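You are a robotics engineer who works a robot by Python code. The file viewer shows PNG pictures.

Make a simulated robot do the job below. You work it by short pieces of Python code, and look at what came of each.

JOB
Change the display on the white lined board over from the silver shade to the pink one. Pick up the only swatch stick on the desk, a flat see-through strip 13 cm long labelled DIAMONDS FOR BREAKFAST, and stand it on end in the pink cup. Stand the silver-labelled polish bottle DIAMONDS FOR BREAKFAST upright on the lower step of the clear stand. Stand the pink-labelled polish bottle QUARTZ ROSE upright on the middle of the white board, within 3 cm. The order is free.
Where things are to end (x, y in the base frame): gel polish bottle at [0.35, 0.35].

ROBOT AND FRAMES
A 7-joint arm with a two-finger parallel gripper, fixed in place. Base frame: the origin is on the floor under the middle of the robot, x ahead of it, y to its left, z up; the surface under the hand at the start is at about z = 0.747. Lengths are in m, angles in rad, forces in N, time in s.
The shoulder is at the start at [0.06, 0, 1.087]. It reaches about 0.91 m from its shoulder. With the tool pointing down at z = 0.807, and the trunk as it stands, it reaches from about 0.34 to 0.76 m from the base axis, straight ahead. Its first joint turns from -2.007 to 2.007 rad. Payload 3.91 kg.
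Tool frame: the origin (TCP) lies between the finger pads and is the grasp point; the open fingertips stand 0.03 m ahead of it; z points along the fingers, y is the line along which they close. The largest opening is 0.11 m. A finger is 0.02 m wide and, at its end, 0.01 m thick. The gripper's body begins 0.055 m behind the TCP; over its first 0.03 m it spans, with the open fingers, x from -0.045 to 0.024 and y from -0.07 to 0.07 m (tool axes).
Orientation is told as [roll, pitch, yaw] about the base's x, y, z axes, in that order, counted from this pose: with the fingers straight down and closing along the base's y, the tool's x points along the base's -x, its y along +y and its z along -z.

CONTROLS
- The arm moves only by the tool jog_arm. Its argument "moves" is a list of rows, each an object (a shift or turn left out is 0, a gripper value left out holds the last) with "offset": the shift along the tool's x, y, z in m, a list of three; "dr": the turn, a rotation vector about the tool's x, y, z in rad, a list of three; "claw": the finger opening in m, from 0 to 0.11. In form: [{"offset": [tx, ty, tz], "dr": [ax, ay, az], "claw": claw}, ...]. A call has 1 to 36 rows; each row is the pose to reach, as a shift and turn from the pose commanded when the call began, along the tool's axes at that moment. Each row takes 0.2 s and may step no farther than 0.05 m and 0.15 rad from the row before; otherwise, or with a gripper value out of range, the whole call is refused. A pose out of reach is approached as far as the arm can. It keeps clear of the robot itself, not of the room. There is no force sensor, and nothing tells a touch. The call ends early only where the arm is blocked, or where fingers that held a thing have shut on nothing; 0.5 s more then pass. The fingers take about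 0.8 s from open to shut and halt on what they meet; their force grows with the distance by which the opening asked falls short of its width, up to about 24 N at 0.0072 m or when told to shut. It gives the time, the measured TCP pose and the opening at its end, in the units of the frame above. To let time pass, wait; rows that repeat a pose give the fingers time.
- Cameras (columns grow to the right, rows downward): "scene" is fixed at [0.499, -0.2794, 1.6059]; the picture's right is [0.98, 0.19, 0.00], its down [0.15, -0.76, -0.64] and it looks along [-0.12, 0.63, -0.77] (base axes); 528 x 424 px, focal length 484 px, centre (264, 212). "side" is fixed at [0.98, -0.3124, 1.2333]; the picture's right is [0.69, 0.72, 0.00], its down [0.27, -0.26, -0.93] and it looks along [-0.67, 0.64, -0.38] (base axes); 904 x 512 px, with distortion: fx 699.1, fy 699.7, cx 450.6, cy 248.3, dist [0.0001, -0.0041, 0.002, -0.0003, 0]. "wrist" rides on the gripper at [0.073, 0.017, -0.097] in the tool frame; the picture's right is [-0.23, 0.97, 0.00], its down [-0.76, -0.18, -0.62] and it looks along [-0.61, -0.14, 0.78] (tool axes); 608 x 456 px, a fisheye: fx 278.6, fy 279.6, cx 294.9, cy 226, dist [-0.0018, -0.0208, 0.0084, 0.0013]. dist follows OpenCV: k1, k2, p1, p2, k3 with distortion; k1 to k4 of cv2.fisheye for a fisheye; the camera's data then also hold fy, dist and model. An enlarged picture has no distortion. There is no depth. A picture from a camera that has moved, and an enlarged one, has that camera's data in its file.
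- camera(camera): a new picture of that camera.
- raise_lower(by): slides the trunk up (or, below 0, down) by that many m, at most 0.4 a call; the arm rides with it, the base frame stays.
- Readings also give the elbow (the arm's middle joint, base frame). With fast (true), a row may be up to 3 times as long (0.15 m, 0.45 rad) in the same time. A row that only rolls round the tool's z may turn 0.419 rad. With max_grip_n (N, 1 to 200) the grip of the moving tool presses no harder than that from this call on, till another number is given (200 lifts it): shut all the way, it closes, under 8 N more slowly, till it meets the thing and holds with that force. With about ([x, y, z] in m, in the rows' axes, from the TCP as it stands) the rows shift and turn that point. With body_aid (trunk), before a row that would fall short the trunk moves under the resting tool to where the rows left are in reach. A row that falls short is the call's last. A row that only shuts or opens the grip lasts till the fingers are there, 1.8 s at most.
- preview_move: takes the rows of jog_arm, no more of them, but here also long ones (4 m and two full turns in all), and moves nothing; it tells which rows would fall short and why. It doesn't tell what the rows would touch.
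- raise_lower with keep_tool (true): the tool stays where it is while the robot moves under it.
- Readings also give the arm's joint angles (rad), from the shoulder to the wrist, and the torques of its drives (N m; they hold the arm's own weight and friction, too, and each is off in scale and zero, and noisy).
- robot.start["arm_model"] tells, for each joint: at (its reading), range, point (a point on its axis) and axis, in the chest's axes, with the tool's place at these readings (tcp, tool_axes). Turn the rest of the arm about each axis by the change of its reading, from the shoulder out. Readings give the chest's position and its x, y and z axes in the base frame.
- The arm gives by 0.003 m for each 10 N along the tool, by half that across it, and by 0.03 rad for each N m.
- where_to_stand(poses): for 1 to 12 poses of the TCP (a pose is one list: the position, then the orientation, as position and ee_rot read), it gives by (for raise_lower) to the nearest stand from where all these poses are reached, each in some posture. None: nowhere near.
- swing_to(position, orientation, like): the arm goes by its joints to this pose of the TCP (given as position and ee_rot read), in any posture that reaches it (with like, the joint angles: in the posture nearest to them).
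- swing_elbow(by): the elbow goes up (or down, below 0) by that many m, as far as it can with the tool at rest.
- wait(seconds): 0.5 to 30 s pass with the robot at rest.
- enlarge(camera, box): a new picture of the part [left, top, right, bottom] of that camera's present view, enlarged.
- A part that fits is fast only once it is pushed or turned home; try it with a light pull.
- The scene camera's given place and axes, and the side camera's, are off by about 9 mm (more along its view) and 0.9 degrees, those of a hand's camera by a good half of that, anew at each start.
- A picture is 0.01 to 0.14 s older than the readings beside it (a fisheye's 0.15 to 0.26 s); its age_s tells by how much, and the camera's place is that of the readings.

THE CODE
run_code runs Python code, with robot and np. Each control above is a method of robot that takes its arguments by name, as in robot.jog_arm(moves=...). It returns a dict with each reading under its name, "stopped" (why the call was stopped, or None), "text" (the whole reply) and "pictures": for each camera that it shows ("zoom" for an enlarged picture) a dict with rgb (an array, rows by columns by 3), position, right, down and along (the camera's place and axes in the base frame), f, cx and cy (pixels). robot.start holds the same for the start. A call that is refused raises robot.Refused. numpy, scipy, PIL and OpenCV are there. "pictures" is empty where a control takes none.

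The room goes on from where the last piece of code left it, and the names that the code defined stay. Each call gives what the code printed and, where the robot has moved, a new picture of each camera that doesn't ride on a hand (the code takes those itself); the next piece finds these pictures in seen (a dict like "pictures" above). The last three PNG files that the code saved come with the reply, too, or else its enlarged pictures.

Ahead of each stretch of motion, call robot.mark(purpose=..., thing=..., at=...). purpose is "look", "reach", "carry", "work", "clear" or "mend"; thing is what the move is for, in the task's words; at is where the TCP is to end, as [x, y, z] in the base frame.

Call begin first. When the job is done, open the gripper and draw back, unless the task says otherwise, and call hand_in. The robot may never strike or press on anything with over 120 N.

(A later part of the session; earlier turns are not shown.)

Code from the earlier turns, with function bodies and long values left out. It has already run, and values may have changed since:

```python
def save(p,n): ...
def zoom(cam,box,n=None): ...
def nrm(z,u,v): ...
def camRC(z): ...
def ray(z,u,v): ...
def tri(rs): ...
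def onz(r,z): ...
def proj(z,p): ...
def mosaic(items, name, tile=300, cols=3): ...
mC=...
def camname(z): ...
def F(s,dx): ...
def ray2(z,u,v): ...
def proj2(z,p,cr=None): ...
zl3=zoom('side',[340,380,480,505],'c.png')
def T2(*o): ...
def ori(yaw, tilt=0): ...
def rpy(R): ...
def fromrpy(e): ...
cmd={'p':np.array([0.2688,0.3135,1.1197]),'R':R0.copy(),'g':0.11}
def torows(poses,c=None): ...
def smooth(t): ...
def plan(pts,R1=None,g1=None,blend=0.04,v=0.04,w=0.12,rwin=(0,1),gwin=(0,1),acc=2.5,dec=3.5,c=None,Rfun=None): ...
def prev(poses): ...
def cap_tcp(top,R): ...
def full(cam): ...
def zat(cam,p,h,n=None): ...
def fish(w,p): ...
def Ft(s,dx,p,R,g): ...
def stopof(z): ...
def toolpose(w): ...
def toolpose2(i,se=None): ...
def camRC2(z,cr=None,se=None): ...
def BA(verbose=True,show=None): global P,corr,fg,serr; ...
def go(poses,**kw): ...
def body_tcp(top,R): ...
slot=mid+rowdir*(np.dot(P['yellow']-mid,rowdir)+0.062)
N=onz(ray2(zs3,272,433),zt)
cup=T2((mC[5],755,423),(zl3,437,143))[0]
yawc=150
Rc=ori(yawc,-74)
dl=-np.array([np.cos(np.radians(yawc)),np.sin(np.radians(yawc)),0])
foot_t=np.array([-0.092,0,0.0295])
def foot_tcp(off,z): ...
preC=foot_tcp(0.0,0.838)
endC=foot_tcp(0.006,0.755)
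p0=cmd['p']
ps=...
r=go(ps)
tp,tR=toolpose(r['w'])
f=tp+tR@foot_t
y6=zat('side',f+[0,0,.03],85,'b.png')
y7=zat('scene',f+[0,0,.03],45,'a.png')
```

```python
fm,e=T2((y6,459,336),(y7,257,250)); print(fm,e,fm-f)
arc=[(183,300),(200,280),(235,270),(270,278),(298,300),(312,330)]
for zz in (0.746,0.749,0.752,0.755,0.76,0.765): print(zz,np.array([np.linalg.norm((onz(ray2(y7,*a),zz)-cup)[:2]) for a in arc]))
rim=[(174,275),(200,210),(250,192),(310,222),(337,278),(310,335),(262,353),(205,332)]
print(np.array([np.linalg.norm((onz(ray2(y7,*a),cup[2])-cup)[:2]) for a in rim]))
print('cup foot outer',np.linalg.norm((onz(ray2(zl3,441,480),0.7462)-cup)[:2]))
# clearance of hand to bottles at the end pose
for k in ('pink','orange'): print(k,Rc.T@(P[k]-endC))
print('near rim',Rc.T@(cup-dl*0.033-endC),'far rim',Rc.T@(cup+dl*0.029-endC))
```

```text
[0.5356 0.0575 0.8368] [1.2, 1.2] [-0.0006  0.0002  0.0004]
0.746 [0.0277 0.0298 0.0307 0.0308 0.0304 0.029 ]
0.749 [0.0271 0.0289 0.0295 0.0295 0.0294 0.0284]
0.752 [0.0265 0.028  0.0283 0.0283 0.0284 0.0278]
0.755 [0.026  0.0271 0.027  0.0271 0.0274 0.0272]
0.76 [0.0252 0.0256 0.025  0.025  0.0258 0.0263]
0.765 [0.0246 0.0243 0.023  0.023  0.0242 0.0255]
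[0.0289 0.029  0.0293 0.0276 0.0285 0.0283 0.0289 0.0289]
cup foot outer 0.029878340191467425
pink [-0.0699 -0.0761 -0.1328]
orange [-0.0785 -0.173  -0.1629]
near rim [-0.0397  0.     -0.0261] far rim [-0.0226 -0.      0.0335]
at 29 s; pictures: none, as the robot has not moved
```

```python
target=np.array([cup[0],cup[1],0.7562])+dl*0.007
endC=cmd['p']+(target-fm); print(endC)
robot.mark(purpose='carry',thing='swatch stick',at=[float(x) for x in endC])
r=go(plan([endC],v=0.022,acc=2,dec=4))
y6=zat('side',cup+[0,0,.01],70,'b.png')
y3=zoom('wrist',[185,100,425,330],'c.png')
y7=zat('scene',cup+[0,0,.01],45,'a.png')
```

```text
[0.54   0.0513 0.854 ]
7 rows; stopped: None
  time 31.3
  position [0.5391, 0.0521, 0.8542]
  ee_rot [-0.005, 1.292, 2.614]
  finger_gap 0.0104
  joint angles [-0.555, 1.119, -0.113, 2.218, -2.183, 1.311, 0.227]
  joint torques [-0.72, -15.5, -1.61, -0.9, 0.27, 0.83, -0.03]
  elbow [0.3712, 0.191, 1.2232]
cmd [0.54   0.0513 0.854 ] cam-based [0.5393 0.0513 0.8544] err mm [-0.7 -0.   0.4] rot err [ 0.001  -0.0008 -0.0021]
at 31 s; pictures: scene, side, b.png, c.png, a.png
```

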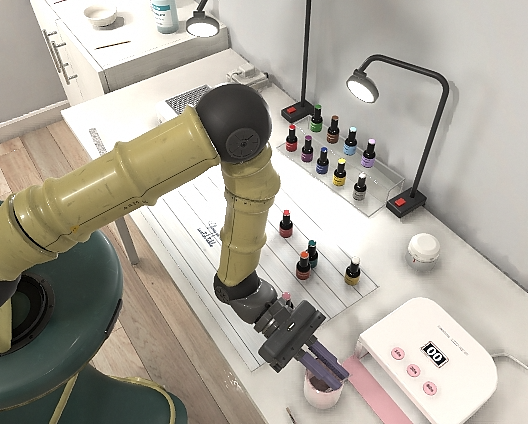

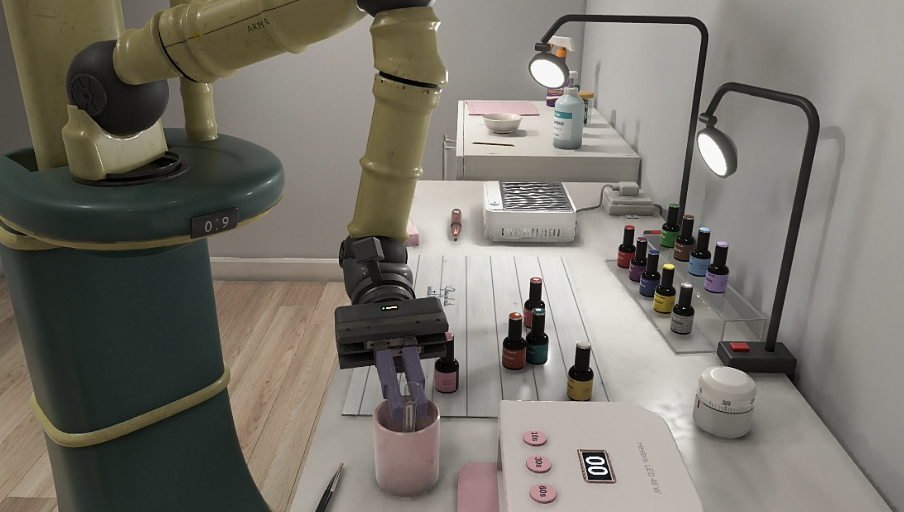

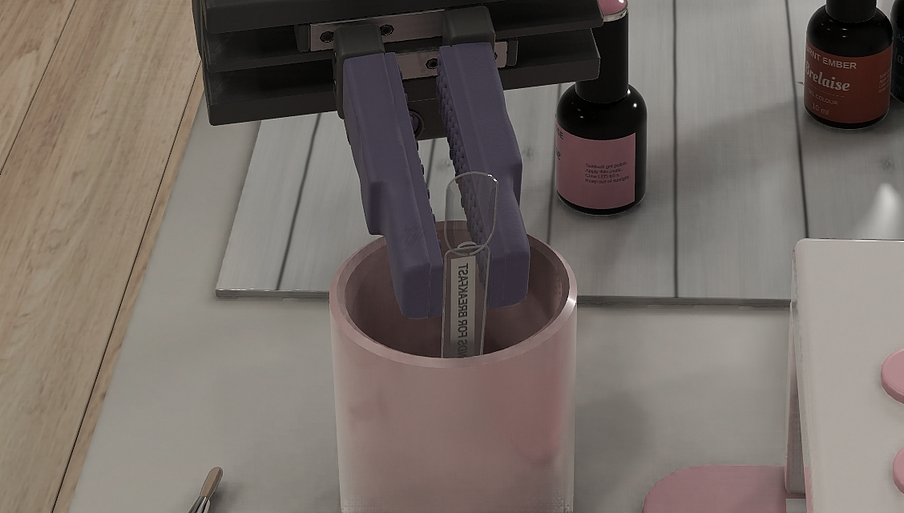

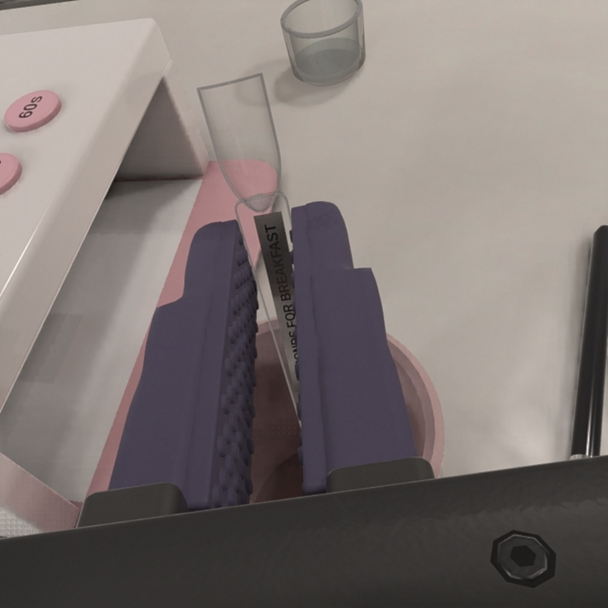

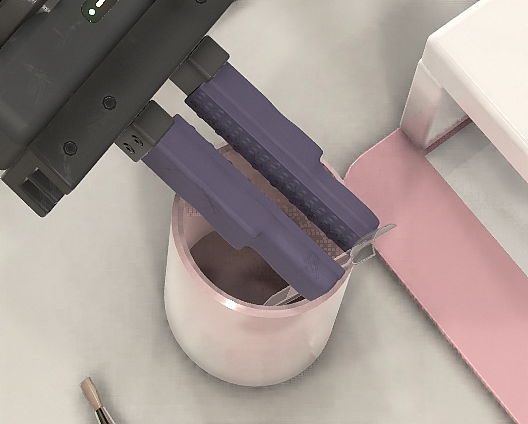

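```python
Rp=ori(150,-15)
gP=body_tcp(P['pink'],Rp)-[0,0,.001]
centre=np.mean([P['B%d'%i] for i in (1,2,3,4)],0); print(centre)
back=endC-0.035*Rc[:,2]+[0,0,.025]
robot.mark(purpose='clear',thing='swatch stick',at=[float(x) for x in back])
c2=dict(cmd,g=0.03)
r=go([(cmd['p'].copy(),Rc,0.03)]+plan([back],c=c2,v=0.025,acc=2,dec=0.5))
if not r['stopped']:
    robot.mark(purpose='reach',thing='pink-labelled polish bottle QUARTZ ROSE',at=[float(x) for x in gP])
    preP=gP+[0,0,.08]
    ps=plan([(back+preP)/2*[1,1,0]+[0,0,.915],preP+[0,0,.035],preP],Rp,0.052,blend=[.04,.02],v=0.035,rwin=(0,.88),gwin=(0,.5),acc=1.5)
    r=go(ps)
y6=zat('side',cup+[0,0,.02],85,'b.png')
y3=zoom('wrist',[205,100,405,300],'c.png')
y7=zat('scene',cup+[0,0,.01],45,'a.png')
print(proj2(y3,P['pink']),proj2(y6,P['pink']))
```

```text
[0.3496 0.3498 0.7492]
5 rows; stopped: None
  time 32.9
  position [0.5111, 0.0673, 0.8878]
  ee_rot [-0.004, 1.291, 2.615]
  finger_gap 0.0293
  joint angles [-0.613, 1.021, -0.084, 2.321, -2.115, 1.326, 0.216]
  joint torques [0.21, -14.66, -1.51, -0.97, 0.25, 0.85, -0.02]
  elbow [0.3476, 0.2011, 1.2582]
cmd [0.5109 0.0681 0.8886] cam-based [0.5098 0.0674 0.889 ] err mm [-1.1 -0.7  0.3] rot err [0.0006 0.0001 0.    ]
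12 rows; stopped: None
  time 35.7
  position [0.4472, 0.197, 0.8693]
  ee_rot [0.004, 0.26, 2.62]
  finger_gap 0.0516
  joint angles [-0.387, 0.731, 0.244, 2.138, -1.201, 0.422, -0.915]
  joint torques [-0.64, -14.4, 1.06, -3.84, -0.25, 0.05, 0.01]
  elbow [0.3239, 0.1126, 1.3489]
cmd [0.4457 0.1955 0.8688] cam-based [0.4461 0.1955 0.8692] err mm [0.3 0.1 0.4] rot err [-0.0037  0.0042  0.0018]
[277.5846 275.7615] [578.5515  71.4285]
at 36 s; pictures: scene, side, b.png, c.png, a.png
```

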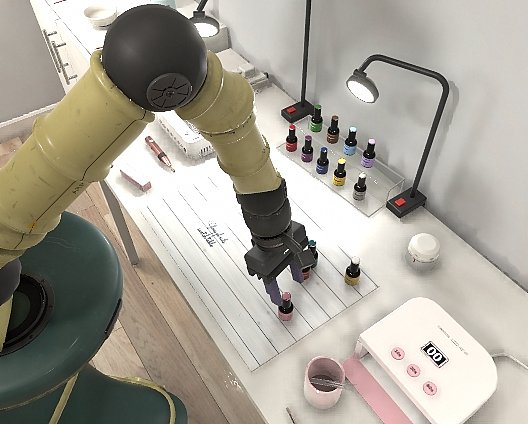

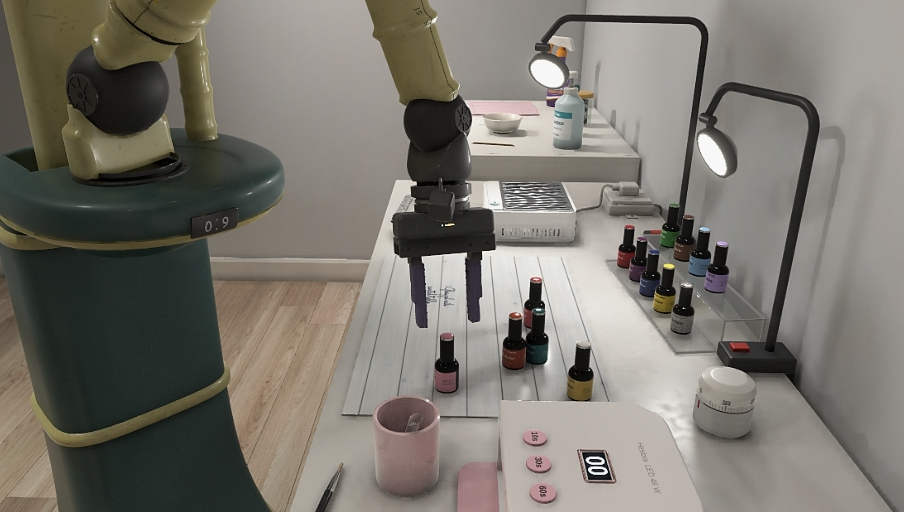

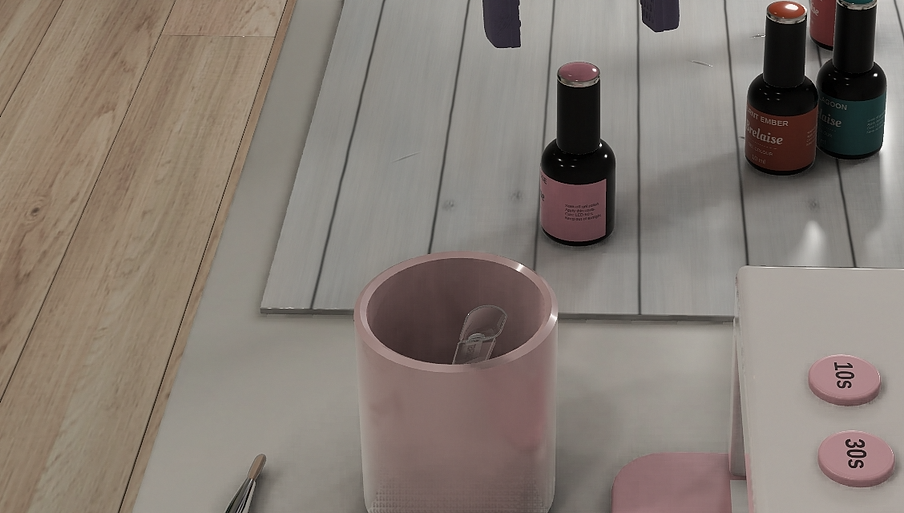

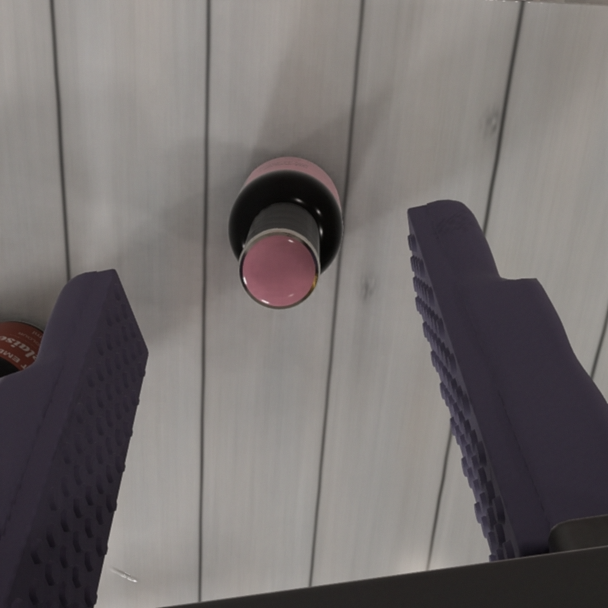

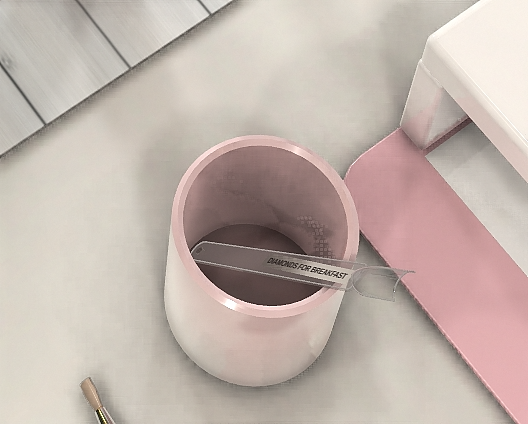

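```python
nt,e=T2((y6,487,308),(y7,402,285)); nk,e2=T2((y6,477,341),(y7,354,278)); print(nt,e,nk,e2)
C,d=ray2(y7,192,250)
ts=np.linspace(0.8,1.0,2001); pts=C+ts[:,None]*d; dd=np.abs(np.linalg.norm(pts-nk,axis=1)-0.105); dd[pts[:,2]>0.8]=9; ft=pts[np.argmin(dd)]
v=nk-ft; print('foot',ft,'lean',np.degrees(np.arccos(v[2]/np.linalg.norm(v))))
robot.mark(purpose='reach',thing='pink-labelled polish bottle QUARTZ ROSE',at=[float(x) for x in gP])
r=go(plan([gP],v=0.027,acc=2,dec=3)+[(gP,Rp,0.0)],max_grip_n=200)
gP_real=toolpose(r['w'])[0]
y6=zat('side',gP,60,'b.png')
y3=zoom('wrist',[205,100,405,300],'c.png')
```

```text
[0.5816 0.0283 0.8577] [1.0, 1.0] [0.5675 0.0367 0.8345] [0.6, 0.6]
foot [0.5125 0.0695 0.7513] lean 37.56213907963342
7 rows; stopped: None
  time 37.7
  position [0.4465, 0.1955, 0.7895]
  ee_rot [0.004, 0.26, 2.62]
  finger_gap 0.0277
  joint angles [-0.517, 0.923, 0.079, 2.1, -1.58, 0.295, -0.497]
  joint torques [-0.04, -15.95, 0.48, -2.77, -0.06, 0.12, -0.01]
  elbow [0.3501, 0.1678, 1.292]
cmd [0.4457 0.1955 0.7888] cam-based [0.4457 0.1959 0.789 ] err mm [-0.   0.5  0.2] rot err [-0.0032  0.0035  0.0003]
at 38 s; pictures: scene, side, b.png, c.png
```

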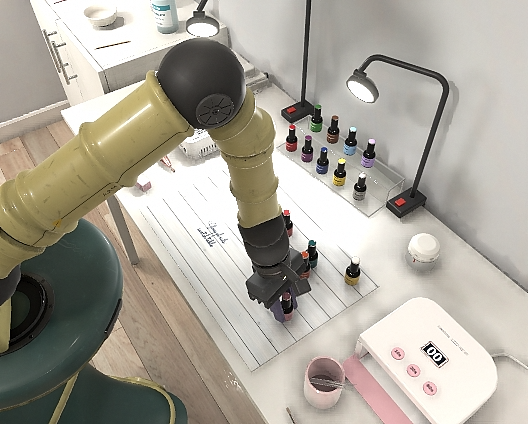

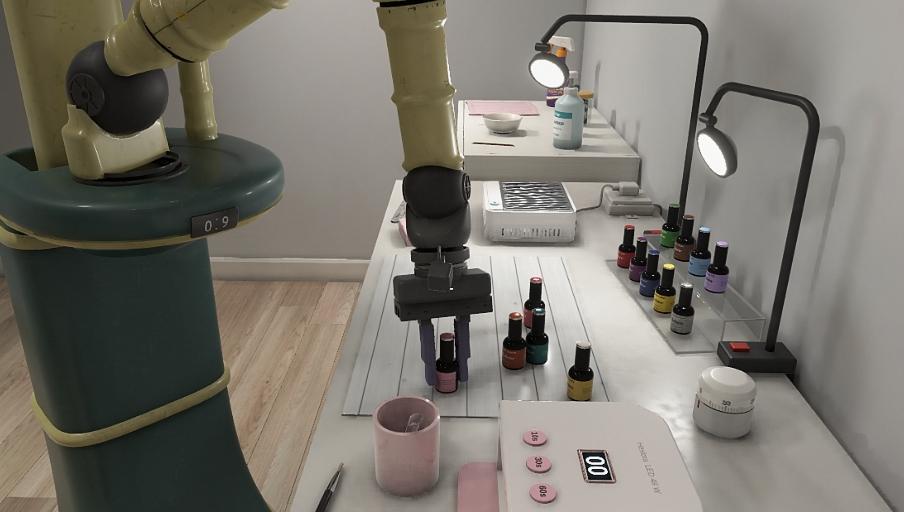

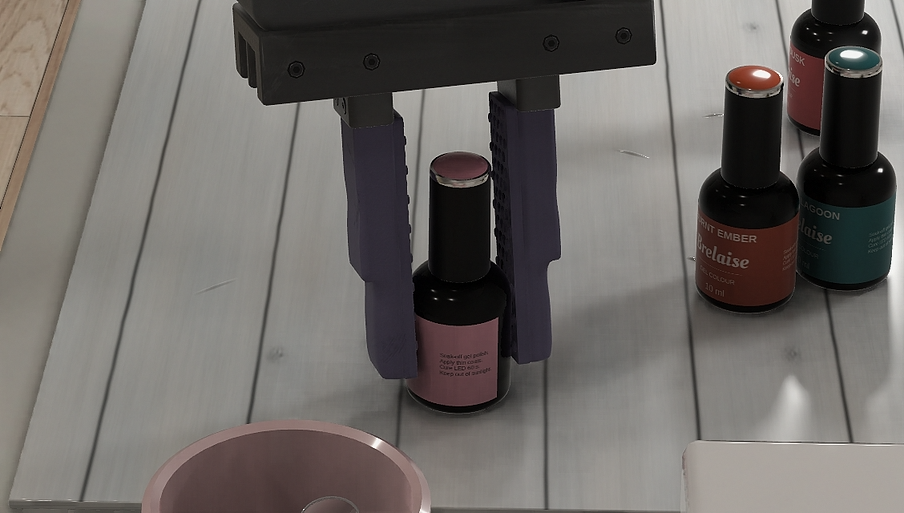

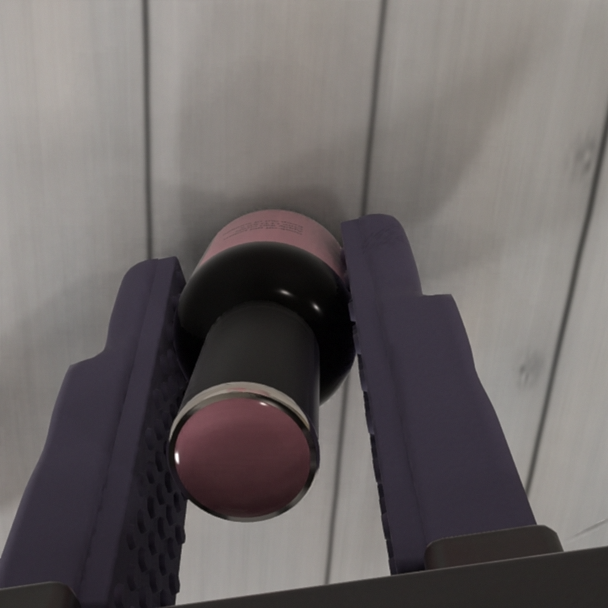

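```python
pP=body_tcp([0.35,0.35,P['pink'][2]],Rp); pP[2]=gP[2]-0.0002
robot.mark(purpose='carry',thing='pink-labelled polish bottle QUARTZ ROSE',at=[float(x) for x in pP])
r=go(plan([gP+[0,0,.04],pP+[0,0,.04],pP],blend=0.025,v=0.028,acc=4,dec=4.5))
y6=zat('side',pP,60,'b.png')
y3=zoom('wrist',[205,100,405,300],'c.png')
print(proj2(y6,[0.35,0.35,P['pink'][2]]))
```

```text
14 rows; stopped: None
  time 40.8
  position [0.346, 0.3532, 0.7887]
  ee_rot [0.004, 0.262, 2.62]
  finger_gap 0.0277
  joint angles [-0.808, 0.977, 0.264, 1.944, -1.182, 0.522, -0.539]
  joint torques [-0.38, -16.39, 1.21, -3.18, -0.23, 0.13, 0.01]
  elbow [0.2893, 0.2543, 1.2737]
cmd [0.3462 0.3522 0.7886] cam-based [0.3448 0.3517 0.788 ] err mm [-1.4 -0.5 -0.7] rot err [-0.0037  0.0027  0.0006]
[460.458  174.8192]
at 41 s; pictures: scene, side, b.png, c.png
```

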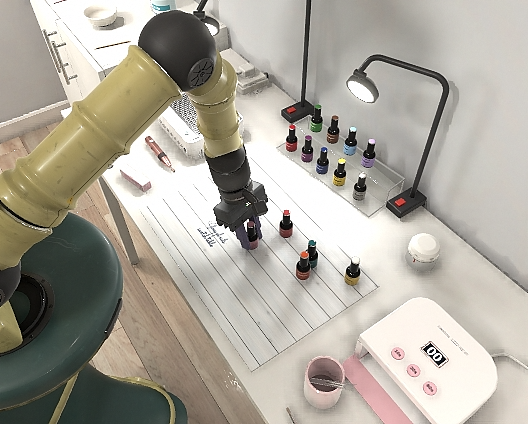

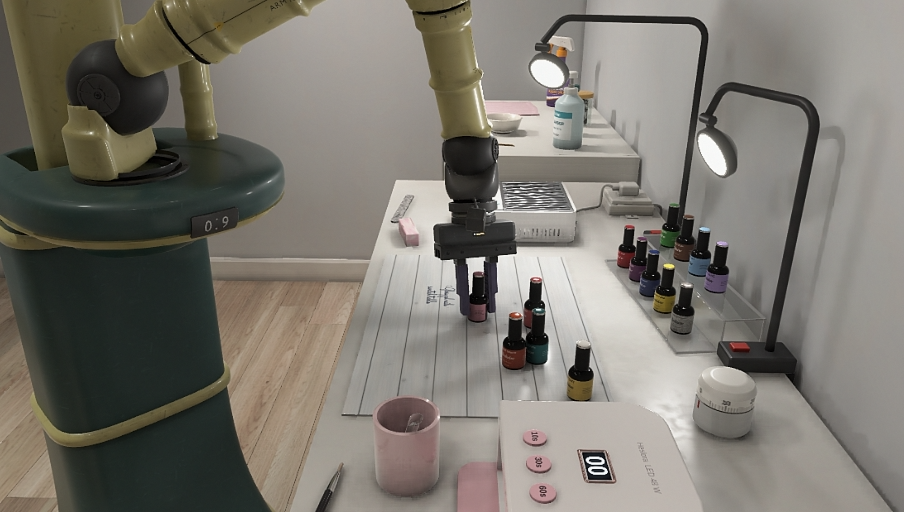

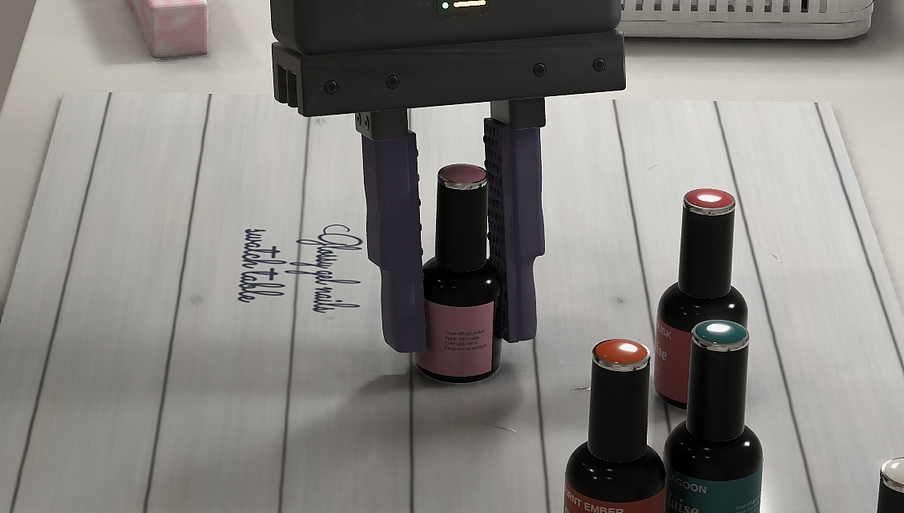

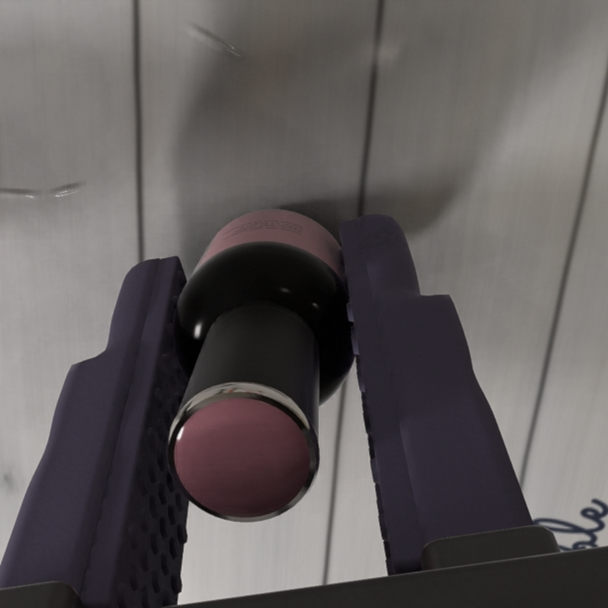

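```python
up=pP+[0,0,.17]
robot.mark(purpose='clear',thing='pink-labelled polish bottle QUARTZ ROSE',at=[float(x) for x in up])
c2=dict(cmd,g=0.055)
r=go([(cmd['p'].copy(),Rp,0.055)]+plan([up],c=c2,v=0.04))
ya=zoom('side',[420,215,780,420],'a.png')
yb=zoom('scene',[215,135,415,295],'b.png')
yc=zat('scene',cup+[0,0,.01],45,'c.png')
for n,p in (('pink',[.35,.35,P['pink'][2]]),('silver',slot),('coral',P['coral']),('yellow',P['yellow'])): print(n,proj2(ya,p),proj2(yb,p))
```

```text
9 rows; stopped: None
  time 43.2
  position [0.3459, 0.3538, 0.9583]
  ee_rot [0.004, 0.26, 2.62]
  finger_gap 0.0546
  joint angles [-0.627, 0.635, 0.515, 1.967, -0.827, 0.801, -0.916]
  joint torques [-0.05, -13.88, 2.93, -6.38, -0.22, 0.16, -0.01]
  elbow [0.2591, 0.1649, 1.3793]
cmd [0.3462 0.3522 0.9586] cam-based [0.3462 0.3532 0.9574] err mm [-0.   1.  -1.2] rot err [-0.0029  0.0033  0.0019]
pink [146.0523 148.0082] [ 94.2335 236.9355]
silver [669.2358 173.6684] [388.8468 105.8149]
coral [291.7115 161.6358] [188.867  204.6391]
yellow [624.5637 128.4994] [335.3324  69.2138]
at 43 s; pictures: scene, side, a.png, b.png, c.png
```

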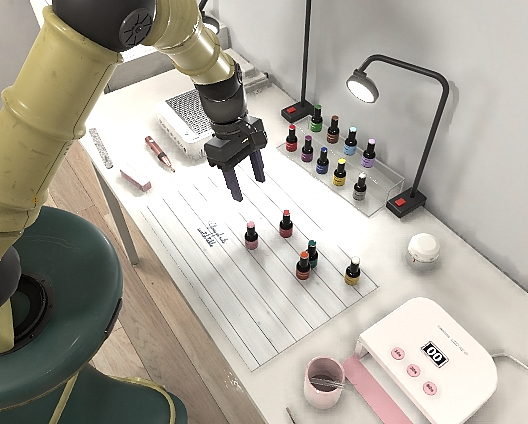

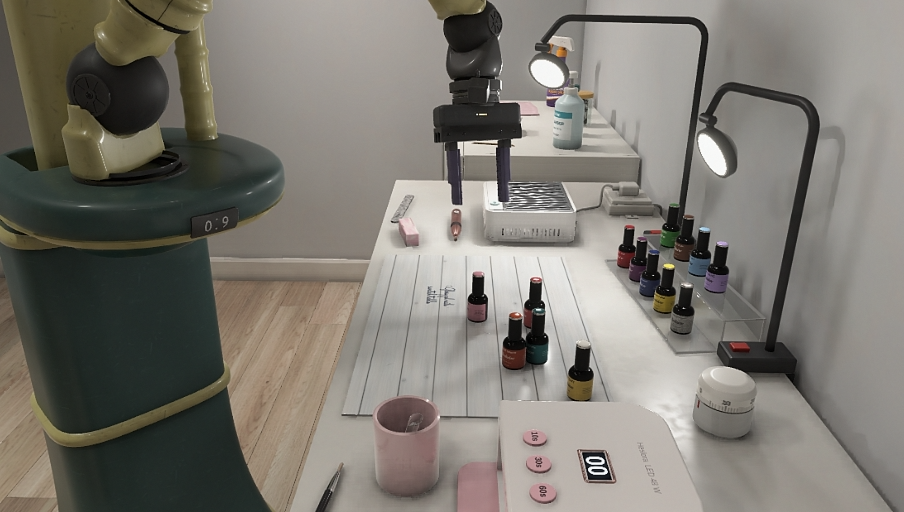

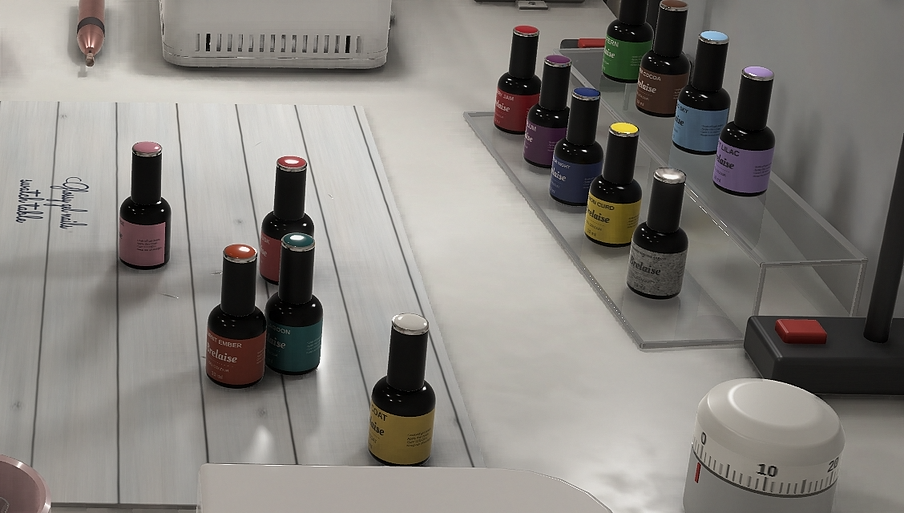

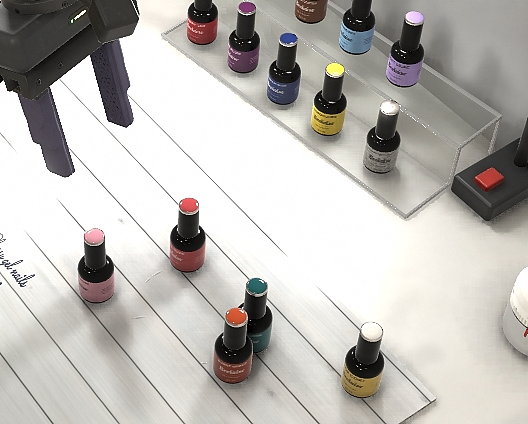

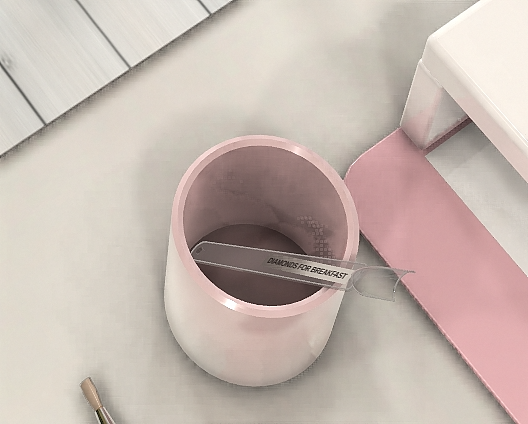

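Request:
hand_in()

```text
Handed in.
```

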